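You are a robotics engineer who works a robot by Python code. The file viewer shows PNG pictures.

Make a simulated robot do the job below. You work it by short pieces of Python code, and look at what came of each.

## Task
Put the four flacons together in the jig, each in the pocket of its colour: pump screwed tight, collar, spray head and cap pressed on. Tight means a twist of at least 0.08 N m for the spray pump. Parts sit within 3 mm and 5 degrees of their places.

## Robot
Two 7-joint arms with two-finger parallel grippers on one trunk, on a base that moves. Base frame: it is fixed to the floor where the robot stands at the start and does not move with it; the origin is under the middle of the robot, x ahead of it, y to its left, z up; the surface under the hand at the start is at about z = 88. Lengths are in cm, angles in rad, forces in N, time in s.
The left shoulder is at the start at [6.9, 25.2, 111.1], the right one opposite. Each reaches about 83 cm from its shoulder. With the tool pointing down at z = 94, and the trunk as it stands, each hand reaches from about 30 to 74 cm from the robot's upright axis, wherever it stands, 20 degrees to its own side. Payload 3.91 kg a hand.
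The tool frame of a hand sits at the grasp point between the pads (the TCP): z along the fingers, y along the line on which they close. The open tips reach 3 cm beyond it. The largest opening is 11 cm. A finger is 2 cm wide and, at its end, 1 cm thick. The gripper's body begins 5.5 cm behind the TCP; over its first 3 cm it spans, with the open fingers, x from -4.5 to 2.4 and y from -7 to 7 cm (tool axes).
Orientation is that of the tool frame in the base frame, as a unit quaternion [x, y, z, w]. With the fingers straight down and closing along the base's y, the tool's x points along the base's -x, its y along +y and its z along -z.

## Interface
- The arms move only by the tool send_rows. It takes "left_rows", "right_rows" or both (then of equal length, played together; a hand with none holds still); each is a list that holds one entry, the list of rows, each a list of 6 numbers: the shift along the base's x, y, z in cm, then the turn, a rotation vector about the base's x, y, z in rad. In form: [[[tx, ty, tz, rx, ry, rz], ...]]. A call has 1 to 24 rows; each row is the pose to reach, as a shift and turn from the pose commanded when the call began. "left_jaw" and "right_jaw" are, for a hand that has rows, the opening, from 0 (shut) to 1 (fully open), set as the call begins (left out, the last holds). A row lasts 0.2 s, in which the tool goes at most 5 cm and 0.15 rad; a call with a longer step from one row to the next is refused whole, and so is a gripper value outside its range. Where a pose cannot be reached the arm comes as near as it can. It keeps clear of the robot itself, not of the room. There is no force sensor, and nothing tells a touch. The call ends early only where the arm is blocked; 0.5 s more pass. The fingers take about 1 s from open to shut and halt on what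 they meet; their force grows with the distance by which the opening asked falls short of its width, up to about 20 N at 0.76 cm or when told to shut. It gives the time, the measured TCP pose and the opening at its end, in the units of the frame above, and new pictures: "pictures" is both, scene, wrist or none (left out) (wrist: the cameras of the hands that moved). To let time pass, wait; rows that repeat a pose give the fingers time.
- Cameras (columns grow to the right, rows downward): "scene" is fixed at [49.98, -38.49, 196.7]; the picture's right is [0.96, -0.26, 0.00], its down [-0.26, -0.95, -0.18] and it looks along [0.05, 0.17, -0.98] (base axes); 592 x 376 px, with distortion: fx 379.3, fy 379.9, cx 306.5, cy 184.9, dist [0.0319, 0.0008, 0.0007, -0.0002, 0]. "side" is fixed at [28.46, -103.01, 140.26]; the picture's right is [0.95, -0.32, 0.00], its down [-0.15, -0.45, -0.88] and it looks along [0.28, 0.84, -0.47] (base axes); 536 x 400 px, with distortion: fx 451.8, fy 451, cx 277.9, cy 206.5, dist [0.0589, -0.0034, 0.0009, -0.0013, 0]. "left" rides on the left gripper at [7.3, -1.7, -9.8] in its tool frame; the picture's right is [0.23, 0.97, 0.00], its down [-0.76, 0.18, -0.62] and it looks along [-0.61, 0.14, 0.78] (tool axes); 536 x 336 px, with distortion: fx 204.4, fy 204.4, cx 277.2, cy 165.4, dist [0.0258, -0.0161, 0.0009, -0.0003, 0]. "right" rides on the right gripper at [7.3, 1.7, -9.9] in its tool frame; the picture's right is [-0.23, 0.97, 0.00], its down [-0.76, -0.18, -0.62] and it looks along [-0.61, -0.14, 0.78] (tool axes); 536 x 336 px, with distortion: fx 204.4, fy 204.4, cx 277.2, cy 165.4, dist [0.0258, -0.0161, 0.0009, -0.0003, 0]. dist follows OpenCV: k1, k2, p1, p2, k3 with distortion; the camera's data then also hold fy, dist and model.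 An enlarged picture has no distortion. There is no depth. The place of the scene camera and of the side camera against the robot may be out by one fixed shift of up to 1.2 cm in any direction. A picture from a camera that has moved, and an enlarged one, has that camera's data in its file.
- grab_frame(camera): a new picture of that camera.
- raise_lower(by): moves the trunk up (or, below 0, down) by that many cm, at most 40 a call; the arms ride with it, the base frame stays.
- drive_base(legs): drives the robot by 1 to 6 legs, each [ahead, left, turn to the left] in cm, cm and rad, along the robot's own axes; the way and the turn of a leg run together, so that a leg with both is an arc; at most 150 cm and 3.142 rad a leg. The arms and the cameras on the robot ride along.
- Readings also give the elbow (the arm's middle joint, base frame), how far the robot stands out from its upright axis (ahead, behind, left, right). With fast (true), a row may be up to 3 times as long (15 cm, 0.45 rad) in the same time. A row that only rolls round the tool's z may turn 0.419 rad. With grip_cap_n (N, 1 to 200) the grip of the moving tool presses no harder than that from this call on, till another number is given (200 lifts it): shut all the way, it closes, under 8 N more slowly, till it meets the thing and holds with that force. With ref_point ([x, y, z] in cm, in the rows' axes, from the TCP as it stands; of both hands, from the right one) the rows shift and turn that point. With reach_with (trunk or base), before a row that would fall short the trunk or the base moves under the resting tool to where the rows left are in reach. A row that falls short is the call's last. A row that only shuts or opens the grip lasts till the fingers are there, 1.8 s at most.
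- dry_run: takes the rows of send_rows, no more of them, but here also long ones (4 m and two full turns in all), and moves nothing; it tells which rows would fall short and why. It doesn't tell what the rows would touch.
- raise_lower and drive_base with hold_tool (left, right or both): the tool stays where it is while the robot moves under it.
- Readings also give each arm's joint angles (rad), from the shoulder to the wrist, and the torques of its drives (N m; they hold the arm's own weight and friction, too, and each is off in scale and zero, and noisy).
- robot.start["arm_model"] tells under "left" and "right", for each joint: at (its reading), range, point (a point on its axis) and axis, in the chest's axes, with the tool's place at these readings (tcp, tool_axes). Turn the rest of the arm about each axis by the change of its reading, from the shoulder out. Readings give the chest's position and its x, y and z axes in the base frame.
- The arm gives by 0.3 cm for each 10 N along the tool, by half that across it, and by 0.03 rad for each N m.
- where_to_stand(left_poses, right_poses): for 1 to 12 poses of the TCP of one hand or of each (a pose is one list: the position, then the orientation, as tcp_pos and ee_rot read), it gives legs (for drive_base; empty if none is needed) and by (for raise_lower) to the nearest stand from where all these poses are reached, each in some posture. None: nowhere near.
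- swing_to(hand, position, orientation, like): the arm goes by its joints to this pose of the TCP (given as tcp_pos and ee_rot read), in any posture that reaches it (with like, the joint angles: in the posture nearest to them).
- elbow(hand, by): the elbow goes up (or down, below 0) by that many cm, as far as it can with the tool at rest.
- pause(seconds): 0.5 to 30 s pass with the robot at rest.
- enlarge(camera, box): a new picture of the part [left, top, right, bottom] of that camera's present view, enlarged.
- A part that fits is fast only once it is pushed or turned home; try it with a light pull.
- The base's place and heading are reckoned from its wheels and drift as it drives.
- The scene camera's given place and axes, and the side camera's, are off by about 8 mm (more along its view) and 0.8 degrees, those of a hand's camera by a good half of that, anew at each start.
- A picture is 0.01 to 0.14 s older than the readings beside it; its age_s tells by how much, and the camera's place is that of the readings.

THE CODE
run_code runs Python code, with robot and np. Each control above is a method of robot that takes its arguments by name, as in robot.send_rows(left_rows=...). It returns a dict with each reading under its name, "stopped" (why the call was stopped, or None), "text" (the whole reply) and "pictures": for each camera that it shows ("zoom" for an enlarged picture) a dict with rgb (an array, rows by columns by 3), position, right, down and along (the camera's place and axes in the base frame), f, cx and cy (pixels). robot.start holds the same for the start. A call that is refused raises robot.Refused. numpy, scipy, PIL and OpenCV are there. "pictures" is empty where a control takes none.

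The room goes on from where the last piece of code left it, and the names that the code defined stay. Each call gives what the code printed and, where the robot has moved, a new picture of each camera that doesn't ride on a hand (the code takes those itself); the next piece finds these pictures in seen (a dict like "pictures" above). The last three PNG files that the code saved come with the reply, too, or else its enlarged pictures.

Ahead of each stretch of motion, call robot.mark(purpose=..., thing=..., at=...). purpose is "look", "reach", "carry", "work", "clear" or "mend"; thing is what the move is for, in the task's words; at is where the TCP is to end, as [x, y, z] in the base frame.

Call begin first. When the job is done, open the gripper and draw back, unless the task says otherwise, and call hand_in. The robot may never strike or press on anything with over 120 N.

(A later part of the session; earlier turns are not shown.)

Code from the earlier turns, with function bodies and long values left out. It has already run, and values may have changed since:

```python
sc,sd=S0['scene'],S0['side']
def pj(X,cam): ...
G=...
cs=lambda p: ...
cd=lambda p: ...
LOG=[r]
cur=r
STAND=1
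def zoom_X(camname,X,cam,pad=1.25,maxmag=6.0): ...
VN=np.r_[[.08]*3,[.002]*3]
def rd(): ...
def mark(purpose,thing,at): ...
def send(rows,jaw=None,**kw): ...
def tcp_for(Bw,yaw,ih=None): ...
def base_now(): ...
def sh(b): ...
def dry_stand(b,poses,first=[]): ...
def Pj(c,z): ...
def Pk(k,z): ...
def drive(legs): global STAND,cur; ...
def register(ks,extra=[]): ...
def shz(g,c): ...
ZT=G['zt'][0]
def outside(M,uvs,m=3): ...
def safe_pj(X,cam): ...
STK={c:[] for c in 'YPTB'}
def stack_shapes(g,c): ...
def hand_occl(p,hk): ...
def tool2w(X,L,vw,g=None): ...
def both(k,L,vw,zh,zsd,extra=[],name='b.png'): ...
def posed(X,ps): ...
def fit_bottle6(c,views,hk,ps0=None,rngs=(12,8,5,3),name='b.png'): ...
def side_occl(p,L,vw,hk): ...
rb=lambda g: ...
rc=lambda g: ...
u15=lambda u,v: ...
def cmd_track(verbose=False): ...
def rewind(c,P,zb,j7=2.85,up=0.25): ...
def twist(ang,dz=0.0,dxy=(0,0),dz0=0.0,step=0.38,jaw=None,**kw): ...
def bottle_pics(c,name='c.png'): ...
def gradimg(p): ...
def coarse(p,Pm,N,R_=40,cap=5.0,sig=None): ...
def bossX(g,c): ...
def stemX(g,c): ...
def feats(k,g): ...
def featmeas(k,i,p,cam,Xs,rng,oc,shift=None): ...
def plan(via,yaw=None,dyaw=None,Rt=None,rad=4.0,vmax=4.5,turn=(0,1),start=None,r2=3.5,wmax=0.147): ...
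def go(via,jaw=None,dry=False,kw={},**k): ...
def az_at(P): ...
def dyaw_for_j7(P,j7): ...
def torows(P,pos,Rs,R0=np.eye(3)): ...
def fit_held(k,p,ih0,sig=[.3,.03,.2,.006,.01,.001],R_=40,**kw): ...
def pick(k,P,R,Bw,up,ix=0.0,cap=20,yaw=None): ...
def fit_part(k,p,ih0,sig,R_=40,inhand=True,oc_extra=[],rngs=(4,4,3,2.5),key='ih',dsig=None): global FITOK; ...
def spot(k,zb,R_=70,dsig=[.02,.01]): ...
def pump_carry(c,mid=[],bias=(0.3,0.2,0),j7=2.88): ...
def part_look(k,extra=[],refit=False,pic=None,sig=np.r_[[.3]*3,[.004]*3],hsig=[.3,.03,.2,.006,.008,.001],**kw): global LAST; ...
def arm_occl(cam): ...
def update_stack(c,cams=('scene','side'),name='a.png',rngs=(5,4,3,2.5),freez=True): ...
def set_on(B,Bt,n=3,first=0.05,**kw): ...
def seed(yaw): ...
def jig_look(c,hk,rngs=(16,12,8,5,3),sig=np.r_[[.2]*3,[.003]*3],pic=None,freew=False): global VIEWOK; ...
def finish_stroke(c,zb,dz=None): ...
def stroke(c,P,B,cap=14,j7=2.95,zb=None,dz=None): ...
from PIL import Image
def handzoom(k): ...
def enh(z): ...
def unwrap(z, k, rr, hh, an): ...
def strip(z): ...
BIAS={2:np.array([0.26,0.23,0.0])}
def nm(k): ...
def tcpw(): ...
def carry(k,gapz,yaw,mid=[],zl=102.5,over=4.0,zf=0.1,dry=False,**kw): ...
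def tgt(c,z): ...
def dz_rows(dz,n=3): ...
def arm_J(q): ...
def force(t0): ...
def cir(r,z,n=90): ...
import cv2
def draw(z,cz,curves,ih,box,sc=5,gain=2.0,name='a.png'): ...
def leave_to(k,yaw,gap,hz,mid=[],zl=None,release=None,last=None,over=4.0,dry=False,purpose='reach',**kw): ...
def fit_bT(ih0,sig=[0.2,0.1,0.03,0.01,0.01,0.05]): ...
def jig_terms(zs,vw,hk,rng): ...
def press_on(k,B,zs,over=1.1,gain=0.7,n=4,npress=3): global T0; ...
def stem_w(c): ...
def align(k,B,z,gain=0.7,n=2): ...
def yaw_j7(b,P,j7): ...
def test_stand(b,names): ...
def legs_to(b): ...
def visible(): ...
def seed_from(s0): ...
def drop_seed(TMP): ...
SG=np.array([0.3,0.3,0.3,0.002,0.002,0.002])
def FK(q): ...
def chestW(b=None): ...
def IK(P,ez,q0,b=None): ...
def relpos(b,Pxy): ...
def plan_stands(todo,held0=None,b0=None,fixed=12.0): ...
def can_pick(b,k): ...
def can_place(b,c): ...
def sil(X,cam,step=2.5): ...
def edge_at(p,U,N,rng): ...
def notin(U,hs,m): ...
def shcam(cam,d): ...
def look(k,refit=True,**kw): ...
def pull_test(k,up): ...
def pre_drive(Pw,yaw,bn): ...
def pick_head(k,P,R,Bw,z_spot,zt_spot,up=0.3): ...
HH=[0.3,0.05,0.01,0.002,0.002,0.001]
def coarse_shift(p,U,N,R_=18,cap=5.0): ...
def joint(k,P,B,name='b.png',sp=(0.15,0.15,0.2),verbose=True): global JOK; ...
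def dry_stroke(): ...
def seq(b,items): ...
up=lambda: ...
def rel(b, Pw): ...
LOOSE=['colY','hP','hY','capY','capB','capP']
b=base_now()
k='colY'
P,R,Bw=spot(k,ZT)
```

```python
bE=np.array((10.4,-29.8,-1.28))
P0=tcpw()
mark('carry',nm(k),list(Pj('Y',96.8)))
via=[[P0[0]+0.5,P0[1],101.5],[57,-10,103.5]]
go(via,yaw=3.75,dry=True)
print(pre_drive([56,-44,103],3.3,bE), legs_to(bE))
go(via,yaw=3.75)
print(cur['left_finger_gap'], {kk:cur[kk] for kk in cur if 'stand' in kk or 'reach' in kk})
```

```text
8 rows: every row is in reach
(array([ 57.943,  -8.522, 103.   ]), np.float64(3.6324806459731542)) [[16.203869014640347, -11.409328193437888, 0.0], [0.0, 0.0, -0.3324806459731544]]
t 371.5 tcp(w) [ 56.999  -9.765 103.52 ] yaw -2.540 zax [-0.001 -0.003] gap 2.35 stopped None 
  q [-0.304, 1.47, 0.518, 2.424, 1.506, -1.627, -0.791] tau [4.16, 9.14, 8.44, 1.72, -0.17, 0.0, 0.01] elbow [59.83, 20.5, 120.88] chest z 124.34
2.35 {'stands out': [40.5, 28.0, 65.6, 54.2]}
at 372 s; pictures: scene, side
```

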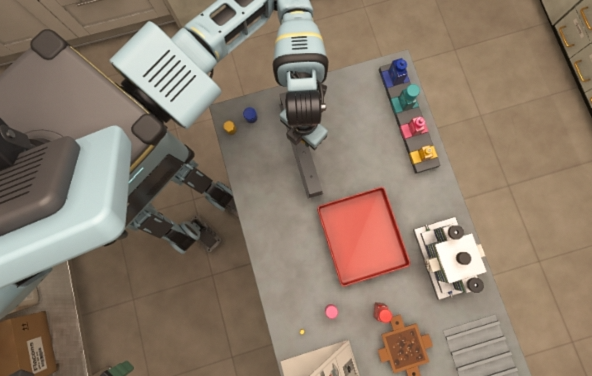

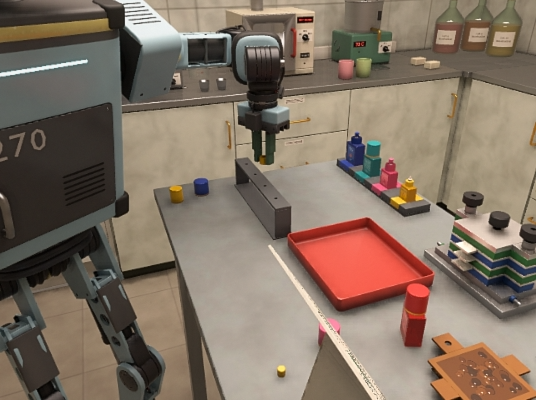

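```python
z=robot.enlarge(camera='scene',box=[0,190,296,376])['pictures']['zoom']; Image.fromarray(z['rgb']).save('a.png')
r_=robot.grab_frame(camera='right')['pictures']['right']; Image.fromarray(r_['rgb']).resize((1072,672)).save('b.png')
print({kk:cur[kk] for kk in cur if kk.startswith('right')})
print([ (np.round(l['robot x, y, heading'],2)) for i,l in enumerate(LOG) if i==0 or np.abs(np.array(l['robot x, y, heading'])-np.array(LOG[i-1]['robot x, y, heading'])).max()>0.05])
```

```text
{'right_tcp_pos': [9.23, -53.11, 127.34], 'right_ee_rot': [0.464, 0.886, 0.0, 0.0], 'right_finger_gap': 10.98, 'right_joint angles': [-0.108, 2.398, 0.74, 1.993, -0.771, 1.459, -2.314], 'right_joint torques': [10.54, 5.9, 5.54, -4.62, 0.0, 0.11, 0.03], 'right_elbow': [-21.12, -46.98, 147.26]}
[array([-0.05,  0.07,  0.  ]), array([  9.66, -13.54,  -1.21]), array([  9.62, -13.8 ,  -0.83]), array([ 10.63, -26.6 ,  -1.07]), array([  6.88, -19.24,  -0.96]), array([10.02, -9.76, -0.96])]
at 372 s; pictures: a.png, b.png
```

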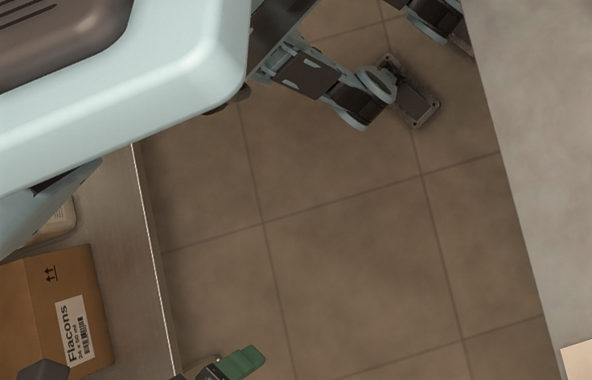

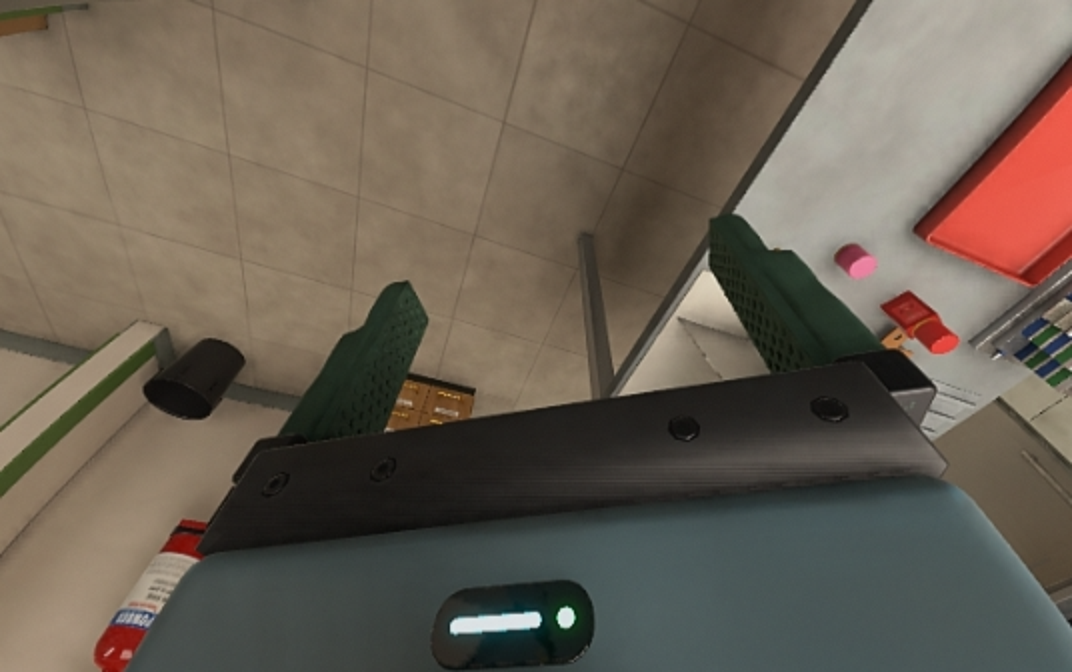

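```python
print(robot.start['pictures'].keys())
ims=[Image.fromarray(robot.start['pictures']['scene']['rgb'])]
rs=robot.grab_frame(camera='scene')['pictures']['scene']; ims.append(Image.fromarray(rs['rgb']))
out=Image.new('RGB',(1184,376)); out.paste(ims[0],(0,0)); out.paste(ims[1],(592,0)); out.save('a.png')
def ray(p,u,v):
    d=np.array(p['along'])+(u-p['cx'])/p['f']*np.array(p['right'])+(v-p['cy'])/p['f']*np.array(p['down']); return np.array(p['position']),d
for uv in [(132,145),(175,375)]:
    o,d=ray(z,*uv)
    print([np.round(o+d*(zz-o[2])/d[2],1) for zz in (0,20,40,60,88)])
o,d=ray(r_,44,3); print(o,d,[np.round(o+d*(zz-o[2])/d[2],1) for zz in (0,20,40,60,88)])
z2=robot.enlarge(camera='right',box=[0,0,134,84])['pictures']['zoom']; Image.fromarray(z2['rgb']).save('b.png')
```

```text
dict_keys(['scene', 'right', 'left', 'side'])
[array([-66.5,  -9.9,   0. ]), array([-54.6, -12.8,  20. ]), array([-42.8, -15.7,  40. ]), array([-30.9, -18.6,  60. ]), array([-14.4, -22.7,  88. ])]
[array([-64.9, -65.7,   0. ]), array([-53.2, -62.9,  20. ]), array([-41.5, -60.1,  40. ]), array([-29.8, -57.4,  60. ]), array([-13.5, -53.5,  88. ])]
[  6.41 -46.29 137.07] [-1.061 -0.418 -1.278] [array([-107.4,  -91.2,    0. ]), array([-90.8, -84.6,  20. ]), array([-74.2, -78.1,  40. ]), array([-57.6, -71.5,  60. ]), array([-34.3, -62.4,  88. ])]
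at 372 s; pictures: a.png, b.png
```

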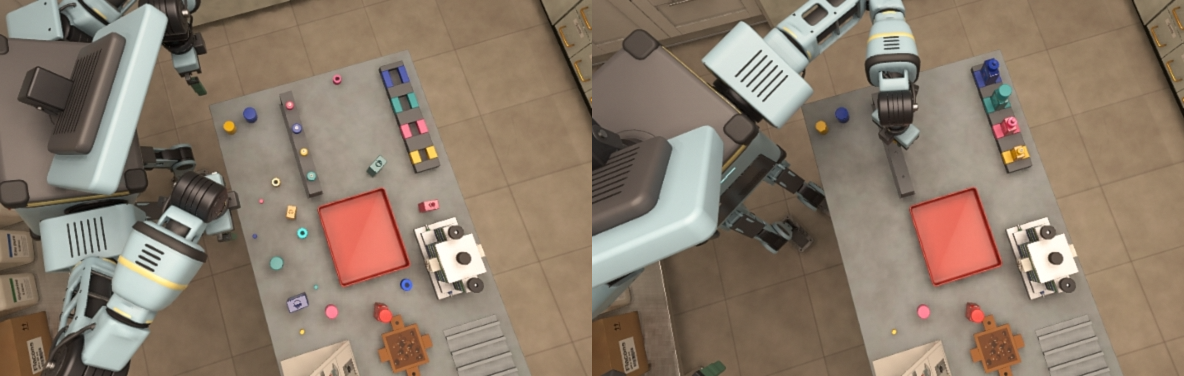

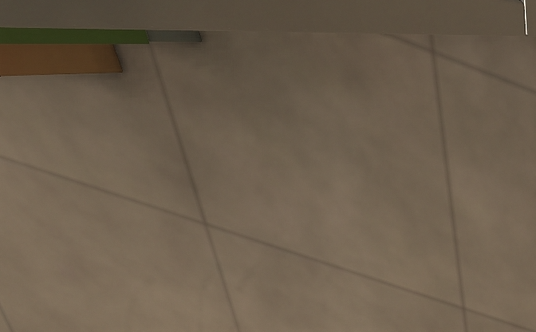

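```python
o,d=ray(z2,526,34); print([np.round(o+d*(zz-o[2])/d[2],1) for zz in (0,10,20,30,40,60)])
xs=[(o+d*(zz-o[2])/d[2])[0]-np.interp(zz,[0,88],[-64.5,-13.3]) for zz in np.arange(0,88,1.)]
zz=int(np.argmin(np.abs(xs))); print('shelf height',zz,'front x',np.interp(zz,[0,88],[-64.5,-13.3]))
assert zz<50
bE=np.array((10.4,-29.5,-1.28))
mark('carry',nm(k),list(Pj('Y',96.8)))
drive(legs_to(bE))
print(base_now(), tcpw(), cur['left_finger_gap'])
if 'colY' in LOOSE: LOOSE.remove('colY')
visible()
```

```text
[array([-63.5, -72.5,   0. ]), array([-58.4, -70.5,  10. ]), array([-53.3, -68.6,  20. ]), array([-48.2, -66.7,  30. ]), array([-43.1, -64.8,  40. ]), array([-32.9, -61. ,  60. ])]
shelf height 14 front x -56.35454545454545
t 374.4 tcp(w) [ 54.784 -44.929 103.38 ] yaw -2.875 zax [-0.004 -0.001] gap 2.35 stopped None 
  q [-0.304, 1.471, 0.518, 2.424, 1.506, -1.625, -0.789] tau [4.42, 8.84, 8.59, 1.81, -0.06, -0.09, 0.0] elbow [66.51, -17.66, 121.01] chest z 124.29
[9.79, -29.81, -1.301] None
[ 10.317 -30.054  -1.284] [ 54.784 -44.929 103.38 ] 2.35
at 374 s; pictures: scene, side, a.png
```

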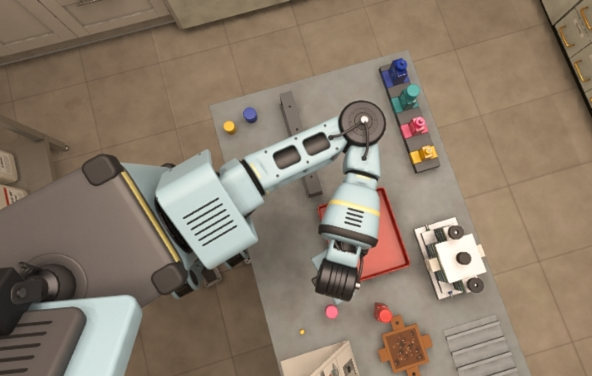

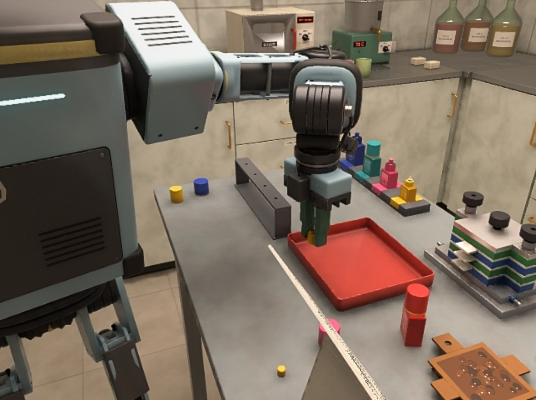

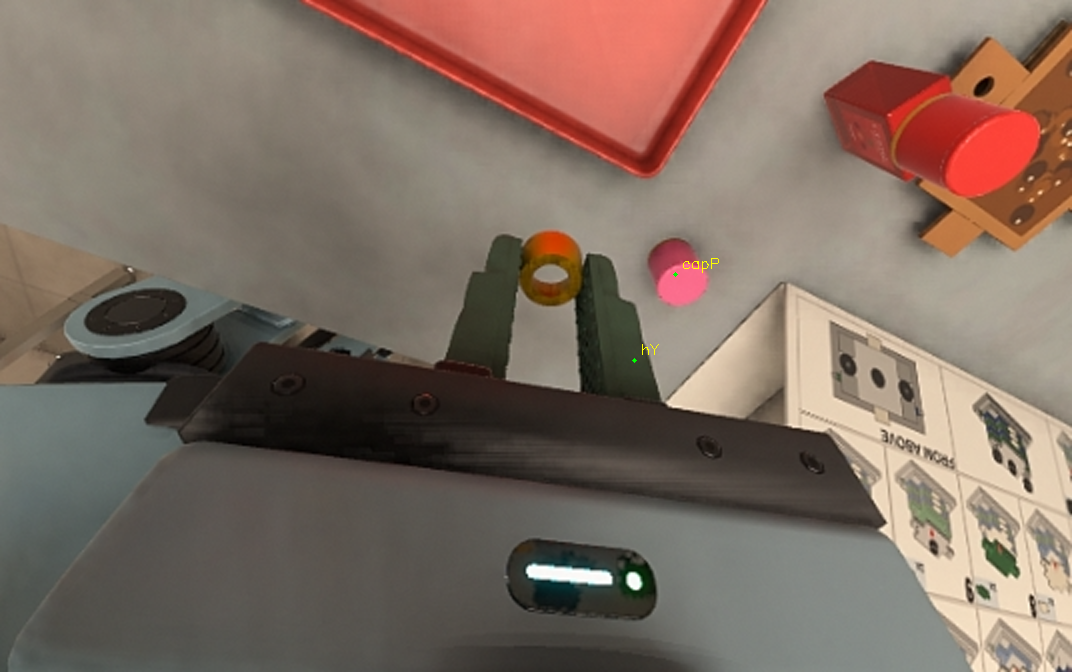

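```python
print([ (s,np.round(G['w%d'%s],4)) for s in range(STAND+1)], VN)
w_before=G['w%d'%STAND].copy()
vw,L,zs=register(['capP'])
print(tcpw(), base_now())
```

```text
[(0, array([0., 0., 0.])), (1, array([0.004, 1.155, 0.022])), (2, array([-0.018,  0.526,  0.016])), (3, array([-0.018,  0.736,  0.017])), (4, array([0.109, 0.69 , 0.017])), (5, array([0.26 , 0.631, 0.018])), (6, array([0.26 , 0.631, 0.018]))] [0.08  0.08  0.08  0.002 0.002 0.002]
drift [0.399 1.103 0.018] [array([-0., -0.])]
w6 [0.625 0.738 0.008] [ 0.001 -0.149  0.185  0.002  0.     0.   ] [('capP', 140, 0.67)]
[ 54.856 -44.768 103.38 ] [ 10.533 -29.468  -1.293]
at 374 s; pictures: 2028_zoom.png
```

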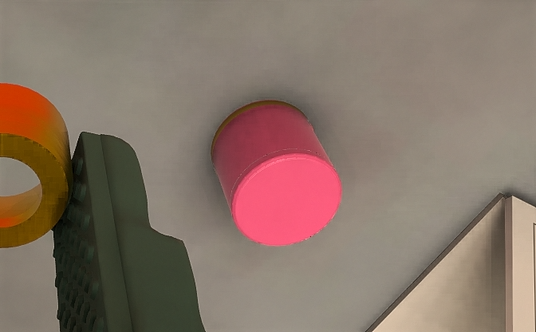

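```python
G['w6']=np.array([0.36,0.98,0.018]); BIAS[6]=np.array([0.1,0.1,-0.05])
print(tcpw(), SG, HH)
c='Y'; q=G['qY']; yaw=3.5; gapz=3.2
Pt=tcp_for(np.array([q[0],q[1],shz(G,c)+gapz]),yaw)-BIAS[6]
via=[[Pt[0]-1,Pt[1]-0.7,104.0],[Pt[0],Pt[1],Pt[2]+1.5],list(Pt)]
go(via,yaw=yaw,dry=True,rad=3.0)
mark('carry',nm(k),[Pt[0],Pt[1],Pt[2]-gapz+0.1])
go(via,yaw=yaw,rad=3.0)
P,B,Ro=look(k,sig=np.r_[[.6]*3,[.004]*3])
```

```text
[ 54.899 -44.583 103.38 ] [0.3   0.3   0.3   0.002 0.002 0.002] [0.3, 0.05, 0.01, 0.002, 0.002, 0.001]
13 rows: every row is in reach
t 377.4 tcp(w) [ 89.87 -19.89  99.68] yaw -2.786 zax [ 0.002 -0.002] gap 2.35 stopped None 
  q [-0.768, 1.112, 1.237, 1.26, 1.278, -1.677, -2.243] tau [0.1, 9.23, 9.36, 2.69, -0.03, -0.17, 0.1] elbow [61.93, -7.57, 116.16] chest z 124.3
v153 [-0.172 -0.227 -0.022 -0.    -0.003 -0.008] seed [0. 0. 0.] inliers 157 156 ok [('jlT', 27, 0.07), ('jlP', 22, 0.31), ('jrP', 39, 0.15), ('jrY', 71, 0.11), ('qY', 61, 0.46), ('qP', 59, 0.18)]
part in tool [ 0.136  0.012  3.442 -0.002  0.008  0.   ] [0.011 0.006 0.017] dims [1.206 1.581] shift [ 0. -1.] 4.2 245 0.26 ok
tool [ 89.879 -19.738  99.621] yaw -2.7803 | part bottom [ 89.991 -19.685  96.178] axis [-0.001 -0.01 ] yaw -2.7804 | target - part [0.235 0.136]
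bottom above shoulder 2.966
joint: coarse [2. 0.] shift [-0.006  0.028  0.   ] +- [0.004 0.004 0.007] side [ 0.    -0.008] [('h', 58, 0.14), ('p', 45, 0.24), ('s', 92, 0.33), ('s', 33, 0.2)] ok
   target - part [0.241 0.108] bottom above shoulder 2.966
view/fit ok (np.True_, np.True_)
at 377 s; pictures: scene, side, b.png
```

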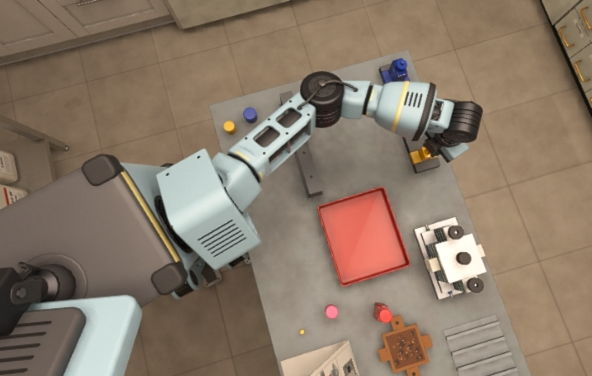

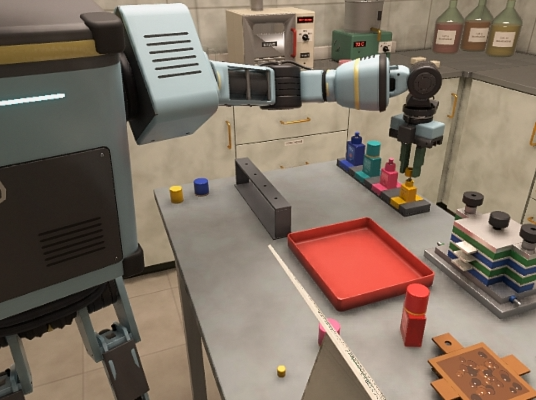

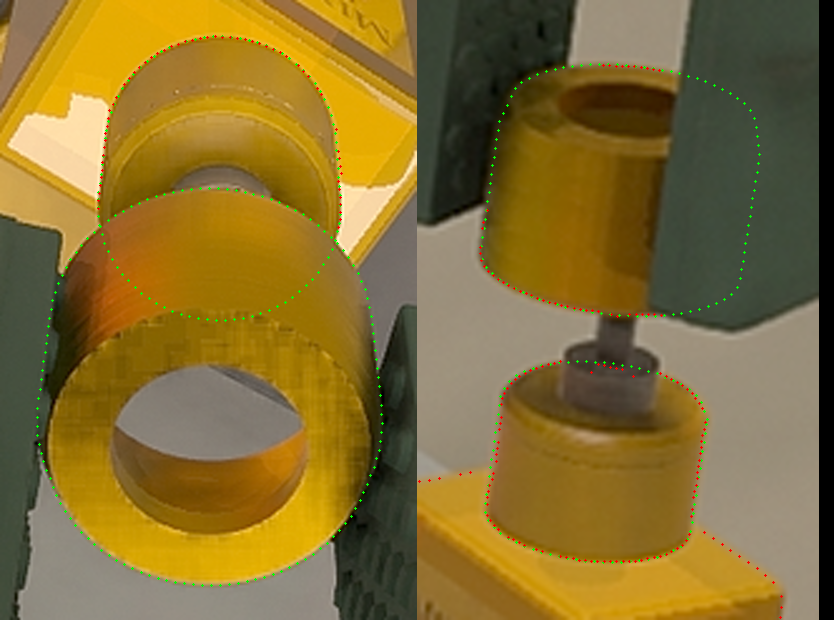

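```python
print('true - reading',P-tcpw())
align(k,B,1.72,gain=0.7,n=3)
P,B,Ro=look(k,sig=SG)
```

```text
true - reading [ 0.002  0.18  -0.059]
t 378.5 tcp(w) [ 90.099 -19.786  98.46 ] yaw -2.786 zax [ 0.    -0.002] gap 2.35 stopped None 
  q [-0.757, 1.11, 1.201, 1.243, 1.281, -1.646, -2.251] tau [-0.5, 9.51, 10.12, 3.0, -0.04, -0.19, 0.1] elbow [61.69, -7.55, 116.23] chest z 124.3
v154 [-0.018 -0.312  0.02  -0.    -0.004 -0.01 ] seed [-0.167 -0.22  -0.021] inliers 143 149 ok [('jlT', 26, 0.08), ('jrP', 48, 0.06), ('jrY', 72, 0.05), ('qY', 39, 0.35), ('qP', 70, 0.41)]
part in tool [ 0.14   0.014  3.435 -0.002  0.008  0.   ] [0.009 0.005 0.015] dims [1.206 1.581] shift [-1.  0.] 3.9 280 0.27 ok
tool [ 89.998 -19.573  98.378] yaw -2.7805 | part bottom [ 90.115 -19.521  94.942] axis [-0.001 -0.01 ] yaw -2.7806 | target - part [ 0.112 -0.029]
bottom above shoulder 1.73
joint: coarse [0. 0.] shift [-0.017  0.025 -0.014] +- [0.004 0.003 0.007] side [0.005 0.001] [('h', 46, 0.07), ('p', 41, 0.12), ('s', 58, 0.11), ('s', 32, 0.39)] ok
   target - part [ 0.129 -0.054] bottom above shoulder 1.716
view/fit ok (np.True_, np.True_)
at 378 s; pictures: scene, side, b.png
```

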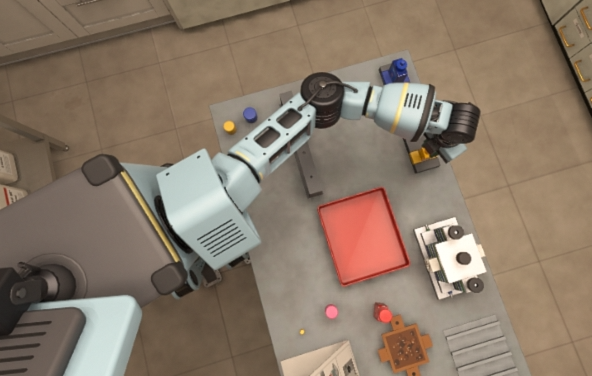

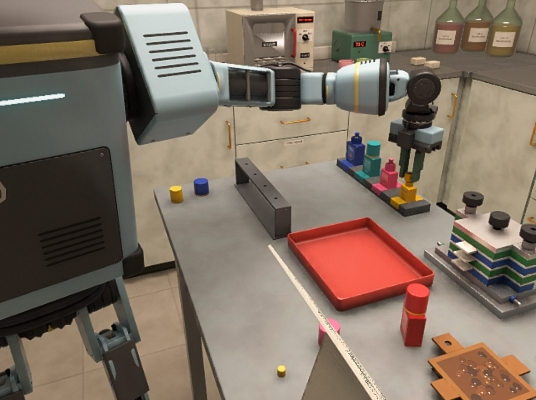

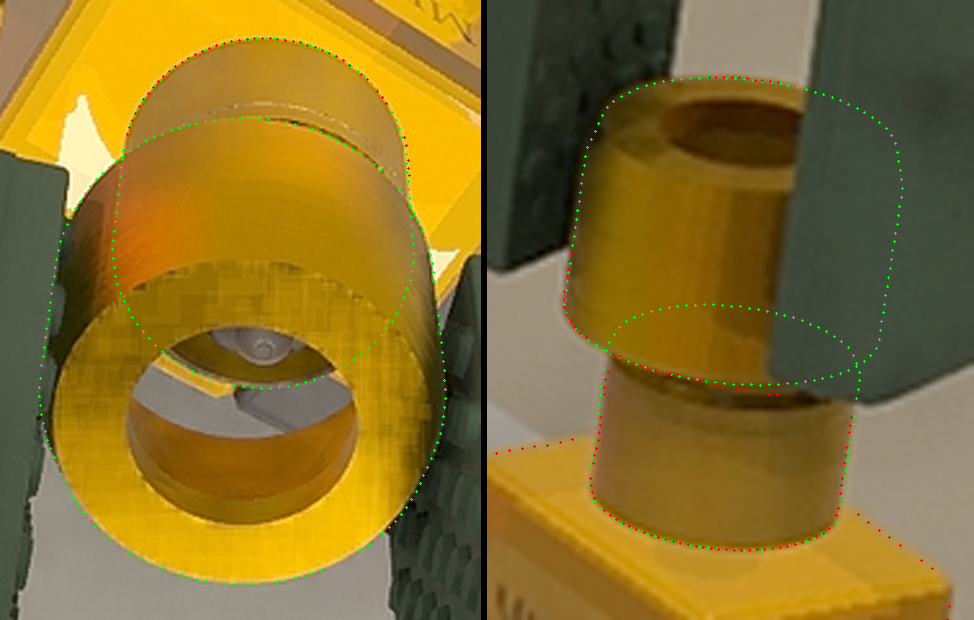

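```python
align(k,B,1.6,gain=0.7,n=2)
P,B,Ro=look(k,sig=SG)
```

```text
t 379.1 tcp(w) [ 90.197 -19.724  98.46 ] yaw -2.786 zax [ 0.    -0.002] gap 2.35 stopped None 
  q [-0.754, 1.114, 1.196, 1.237, 1.281, -1.644, -2.253] tau [-0.36, 10.02, 9.32, 2.73, -0.11, 0.01, 0.05] elbow [62.13, -7.98, 116.13] chest z 124.3
v155 [-0.015 -0.137  0.042 -0.001 -0.003 -0.011] seed [-0.093 -0.266 -0.001] inliers 154 151 ok [('jlT', 26, 0.03), ('jrP', 51, 0.08), ('jrY', 72, 0.06), ('qY', 37, 0.38), ('qP', 70, 0.22)]
part in tool [ 0.137  0.014  3.439 -0.002  0.008  0.   ] [0.009 0.005 0.015] dims [1.206 1.581] shift [-1.  0.] 4.0 291 0.26 ok
tool [ 90.082 -19.633  98.324] yaw -2.7798 | part bottom [ 90.194 -19.582  94.885] axis [-0.    -0.009] yaw -2.7798 | target - part [0.033 0.032]
bottom above shoulder 1.672
joint: coarse [ 2. -2.] shift [-0.007  0.03   0.009] +- [0.004 0.004 0.007] side [-0.005 -0.   ] [('h', 48, 0.18), ('p', 41, 0.31), ('s', 65, 0.14), ('s', 31, 0.16)] ok
   target - part [0.039 0.002] bottom above shoulder 1.681
view/fit ok (np.True_, np.True_)
at 379 s; pictures: scene, side, b.png
```

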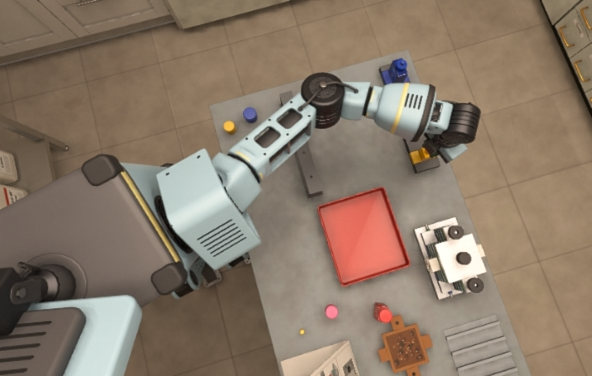

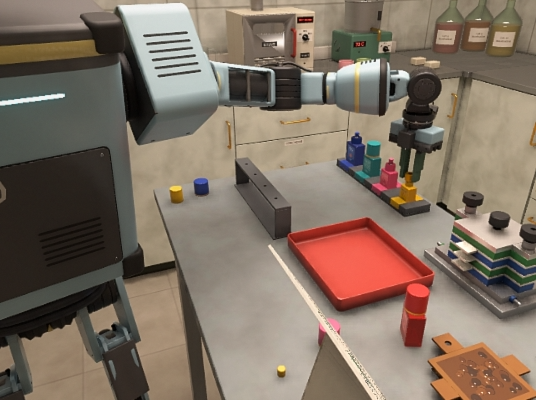

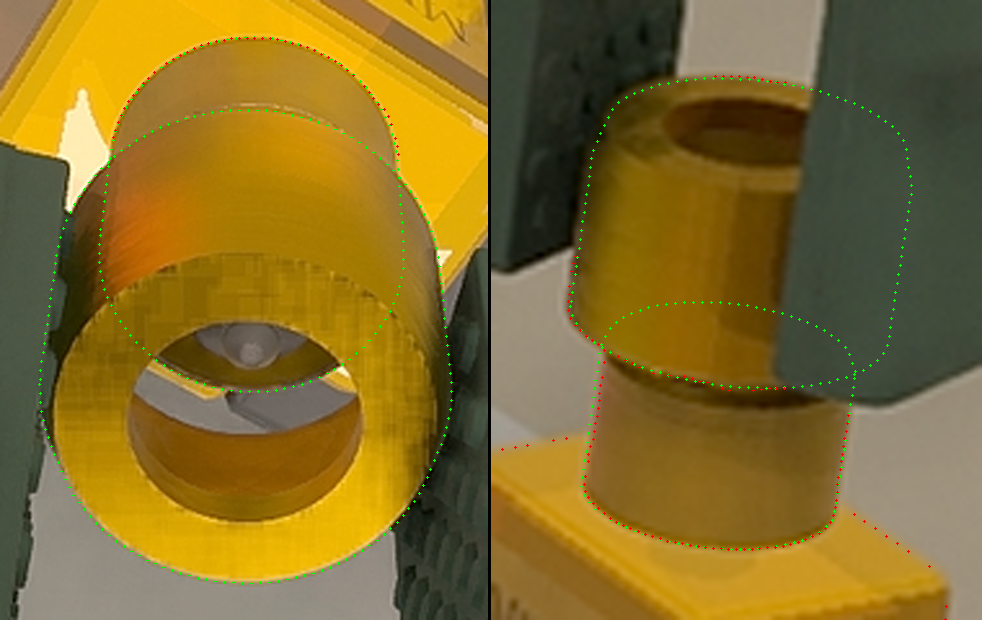

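```python
F=press_on(k,B,0.13,over=1.05,gain=0.4)
P,B,Ro=part_look(k,refit=True,sig=SG)
```

```text
t 380.8 tcp(w) [ 90.231 -19.923  96.69 ] yaw -2.788 zax [ 0.006 -0.001] gap 2.36 stopped None 
  q [-0.731, 1.112, 1.134, 1.215, 1.283, -1.593, -2.264] tau [-1.39, 5.83, 2.9, 1.46, 0.28, 0.24, 0.09] elbow [61.7, -8.09, 115.81] chest z 124.25
force est [-8.1  0.4 19.2] by j1,j3 6.1 20.6
v156 [-0.122 -0.136  0.028 -0.003 -0.004 -0.01 ] seed [-0.068 -0.223  0.013] inliers 158 157 ok [('jlT', 26, 0.13), ('jrP', 57, 0.07), ('jrY', 72, 0.05), ('qY', 15, 0.29), ('qP', 60, 0.22)]
part in tool [ 0.137  0.013  3.271 -0.003  0.002  0.   ] [0.008 0.004 0.013] dims [1.206 1.581] shift [-1.  5.] 4.1 315 0.25 ok
tool [ 90.138 -19.603  96.654] yaw -2.7838 | part bottom [ 90.265 -19.55   93.383] axis [ 0.001 -0.009] yaw -2.7838 | target - part [-0.039  0.   ]
bottom above shoulder 0.17
at 381 s; pictures: scene, side, b.png
```

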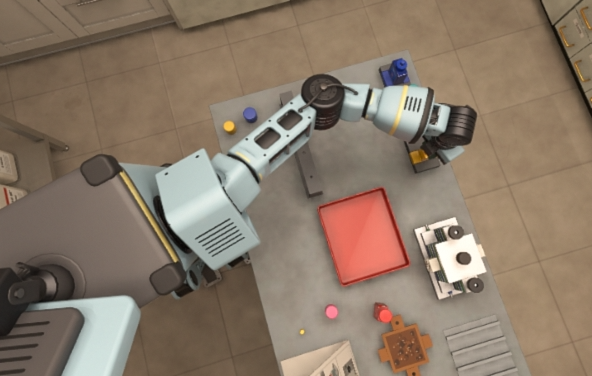

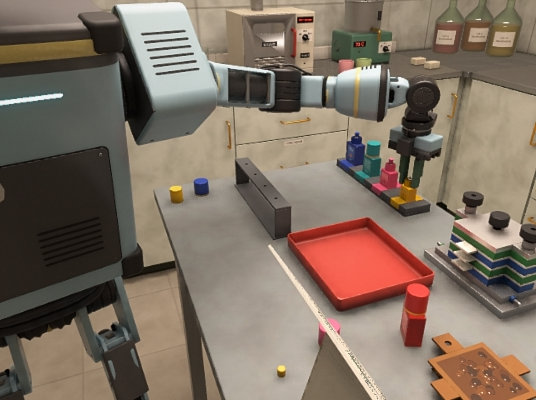

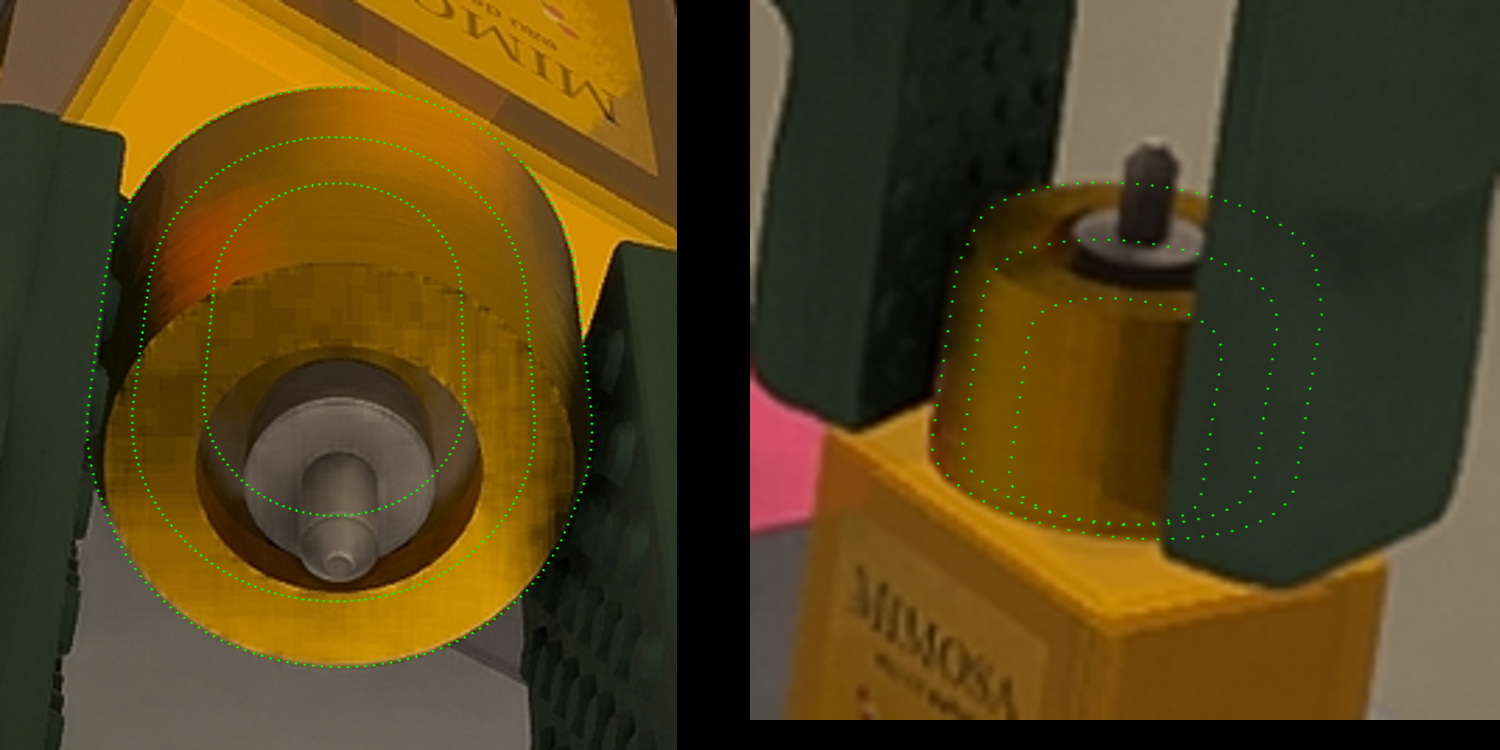

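```python
rise=pull_test(k,1.28)
```

```text
t 381.8 tcp(w) [ 90.187 -19.684  97.17 ] yaw -2.786 zax [-0.001 -0.004] gap 2.35 stopped None 
  q [-0.737, 1.108, 1.155, 1.225, 1.281, -1.613, -2.26] tau [-0.69, 10.11, 9.11, 2.23, -0.16, -0.15, -0.01] elbow [61.74, -7.58, 115.67] chest z 124.16
force est [ 0.8  0.1 -0.1] by j1,j3 2.0 0.7
tool rose 0.48
at 382 s; pictures: scene, side, c.png
```

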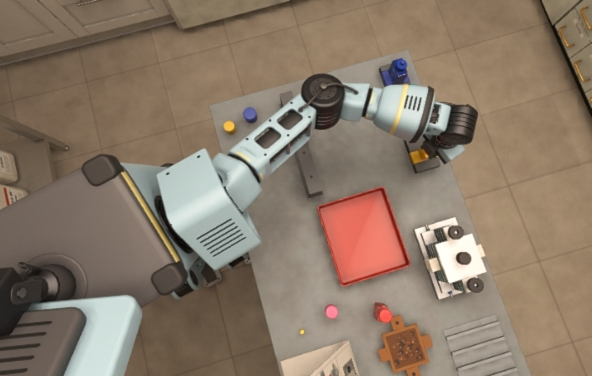

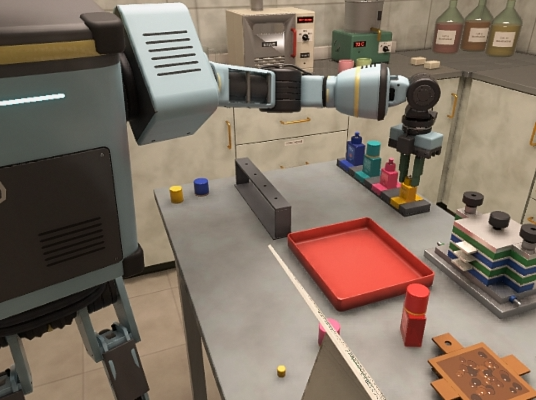

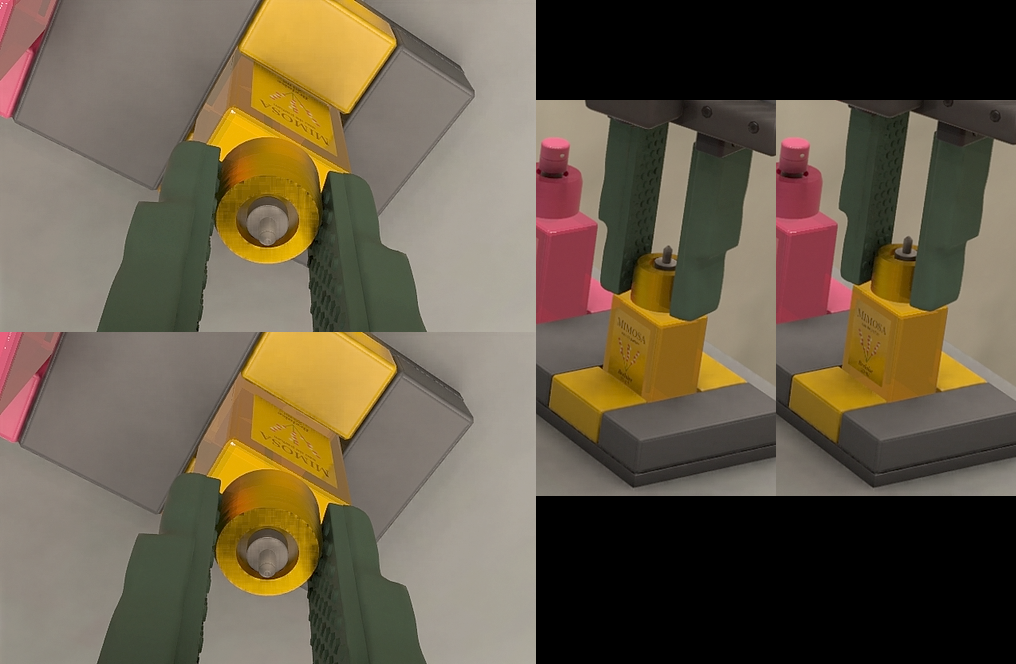

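```python
send(dz_rows(-0.4,2)); print(force(T0))
STK['Y'].append((k,0.16))
zc=robot.enlarge(camera='scene',box=[262,300,382,376])['pictures']['zoom']
zs_=robot.enlarge(camera='side',box=[240,230,468,400])['pictures']['zoom']
Image.fromarray(zc['rgb']).resize((zc['rgb'].shape[1]*2,zc['rgb'].shape[0]*2),Image.BICUBIC).save('a.png')
Image.fromarray(zs_['rgb']).resize((zs_['rgb'].shape[1]*2,zs_['rgb'].shape[0]*2),Image.BICUBIC).save('b.png')
Image.fromarray(L['rgb']).resize((1072,672),Image.BICUBIC).save('c.png')
print(zc['rgb'].shape, zs_['rgb'].shape)
```

```text
t 382.4 tcp(w) [ 90.078 -19.776  96.95 ] yaw -2.786 zax [ 0.    -0.002] gap 2.35 stopped None 
  q [-0.735, 1.103, 1.147, 1.229, 1.279, -1.606, -2.257] tau [-0.65, 9.27, 9.26, 2.23, 0.0, -0.33, 0.04] elbow [61.4, -7.61, 115.62] chest z 124.16
force est [1.5 1.2 0.1] by j1,j3 1.8 0.2
[1.516 1.203 0.069]
(380, 592, 3) (396, 536, 3)
at 382 s; pictures: scene, side, a.png, b.png, c.png
```

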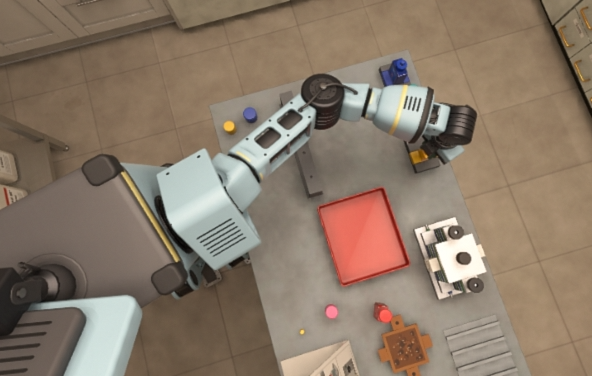

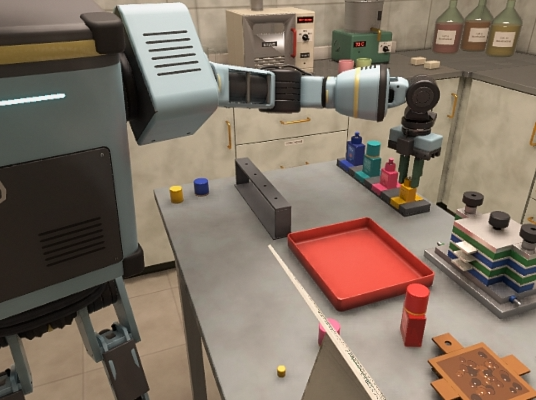

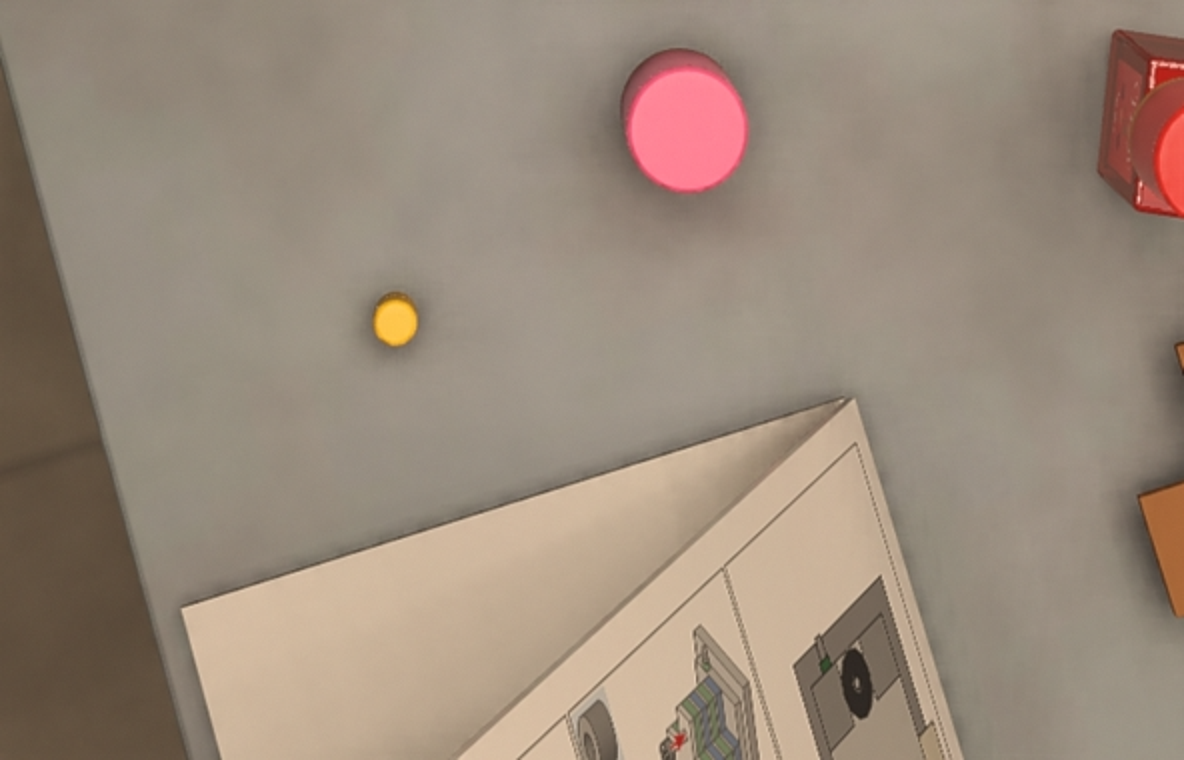

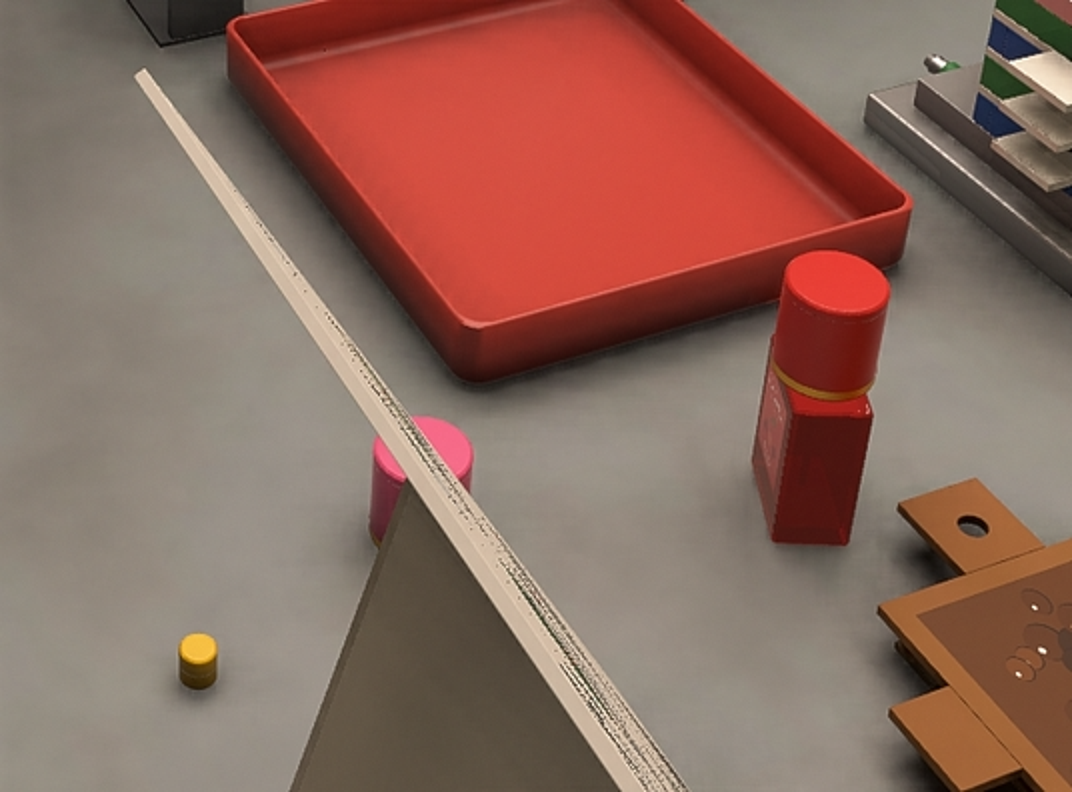

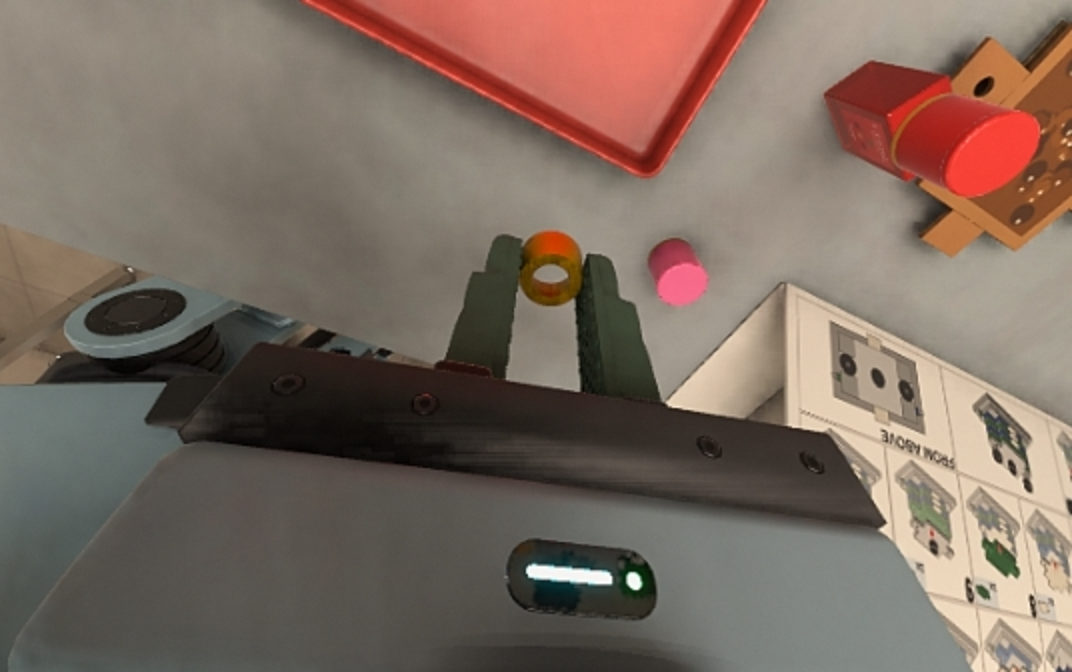

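```python
def rayc(cam,u,v):
    d=cam['R'].T@np.r_[(np.array([u,v])-cam['c'])/cam['f'],1]; return cam['o'],d
def onz(cam,u,v,z):
    o,d=rayc(cam,u,v); return o+d*(z-o[2])/d[2]
C1=cs(zc); C2=cd(zs_)
A=onz(C1,181/2-.25,606/2-.25,ZT+0.2); Bc=onz(C1,853/2-.25,398/2-.25,ZT+0.3); print('foot corners',A,Bc)
print('hY',onz(C1,395.5/2-.25,323/2-.25,ZT+1.21),G['hY'])
o,d1=rayc(C1,853/2,398/2); _,d2=rayc(C1,460/2,757/2); n=np.cross(d1,d2)
o2,d=rayc(C2,141/2,72/2); t=((o-o2)@n)/(d@n); TOP=o2+t*d; print('top corner',TOP)
print('edge slope',np.degrees(np.arctan2(TOP[2]-Bc[2],Bc[0]-TOP[0])))
# pictures of the hand for its outline
P_,R_=rd()
Xh=np.array([[x,y,zz] for x in (-8,10) for y in (-8,8) for zz in (-27,4)])@R_.T+P_
zg=zoom_X('side',Xh,cd(sd),pad=1.0); cg=cd(zg)
im=cv2.resize(zg['rgb'],None,fx=2.5,fy=2.5,interpolation=cv2.INTER_CUBIC)
for zz in range(-26,4,2):
    u,v=pj((R_@[0,0,zz]+P_)[None],cg)[0]*2.5; cv2.circle(im,(int(u),int(v)),2,(0,255,0),-1); cv2.putText(im,str(zz),(int(u)+4,int(v)),0,0.4,(0,255,0),1)
    for s in (-6,-5,-4,-3,3,4,5,6):
        u,v=pj((R_@[0,0,zz]+P_+s*cg['R'][0]*[1,1,0]/np.linalg.norm(cg['R'][0][:2]))[None],cg)[0]*2.5; cv2.circle(im,(int(u),int(v)),1,(255,255,0),-1)
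Image.fromarray(im).save('a.png')
```

```text
foot corners [ 36.564 -64.621  87.884] [ 55.832 -63.814  87.984]
hY [ 44.097 -58.677  88.894] [ 44.078 -58.669]
top corner [ 40.763 -64.474 114.262]
edge slope 60.16730282359433
at 382 s; pictures: a.png
```

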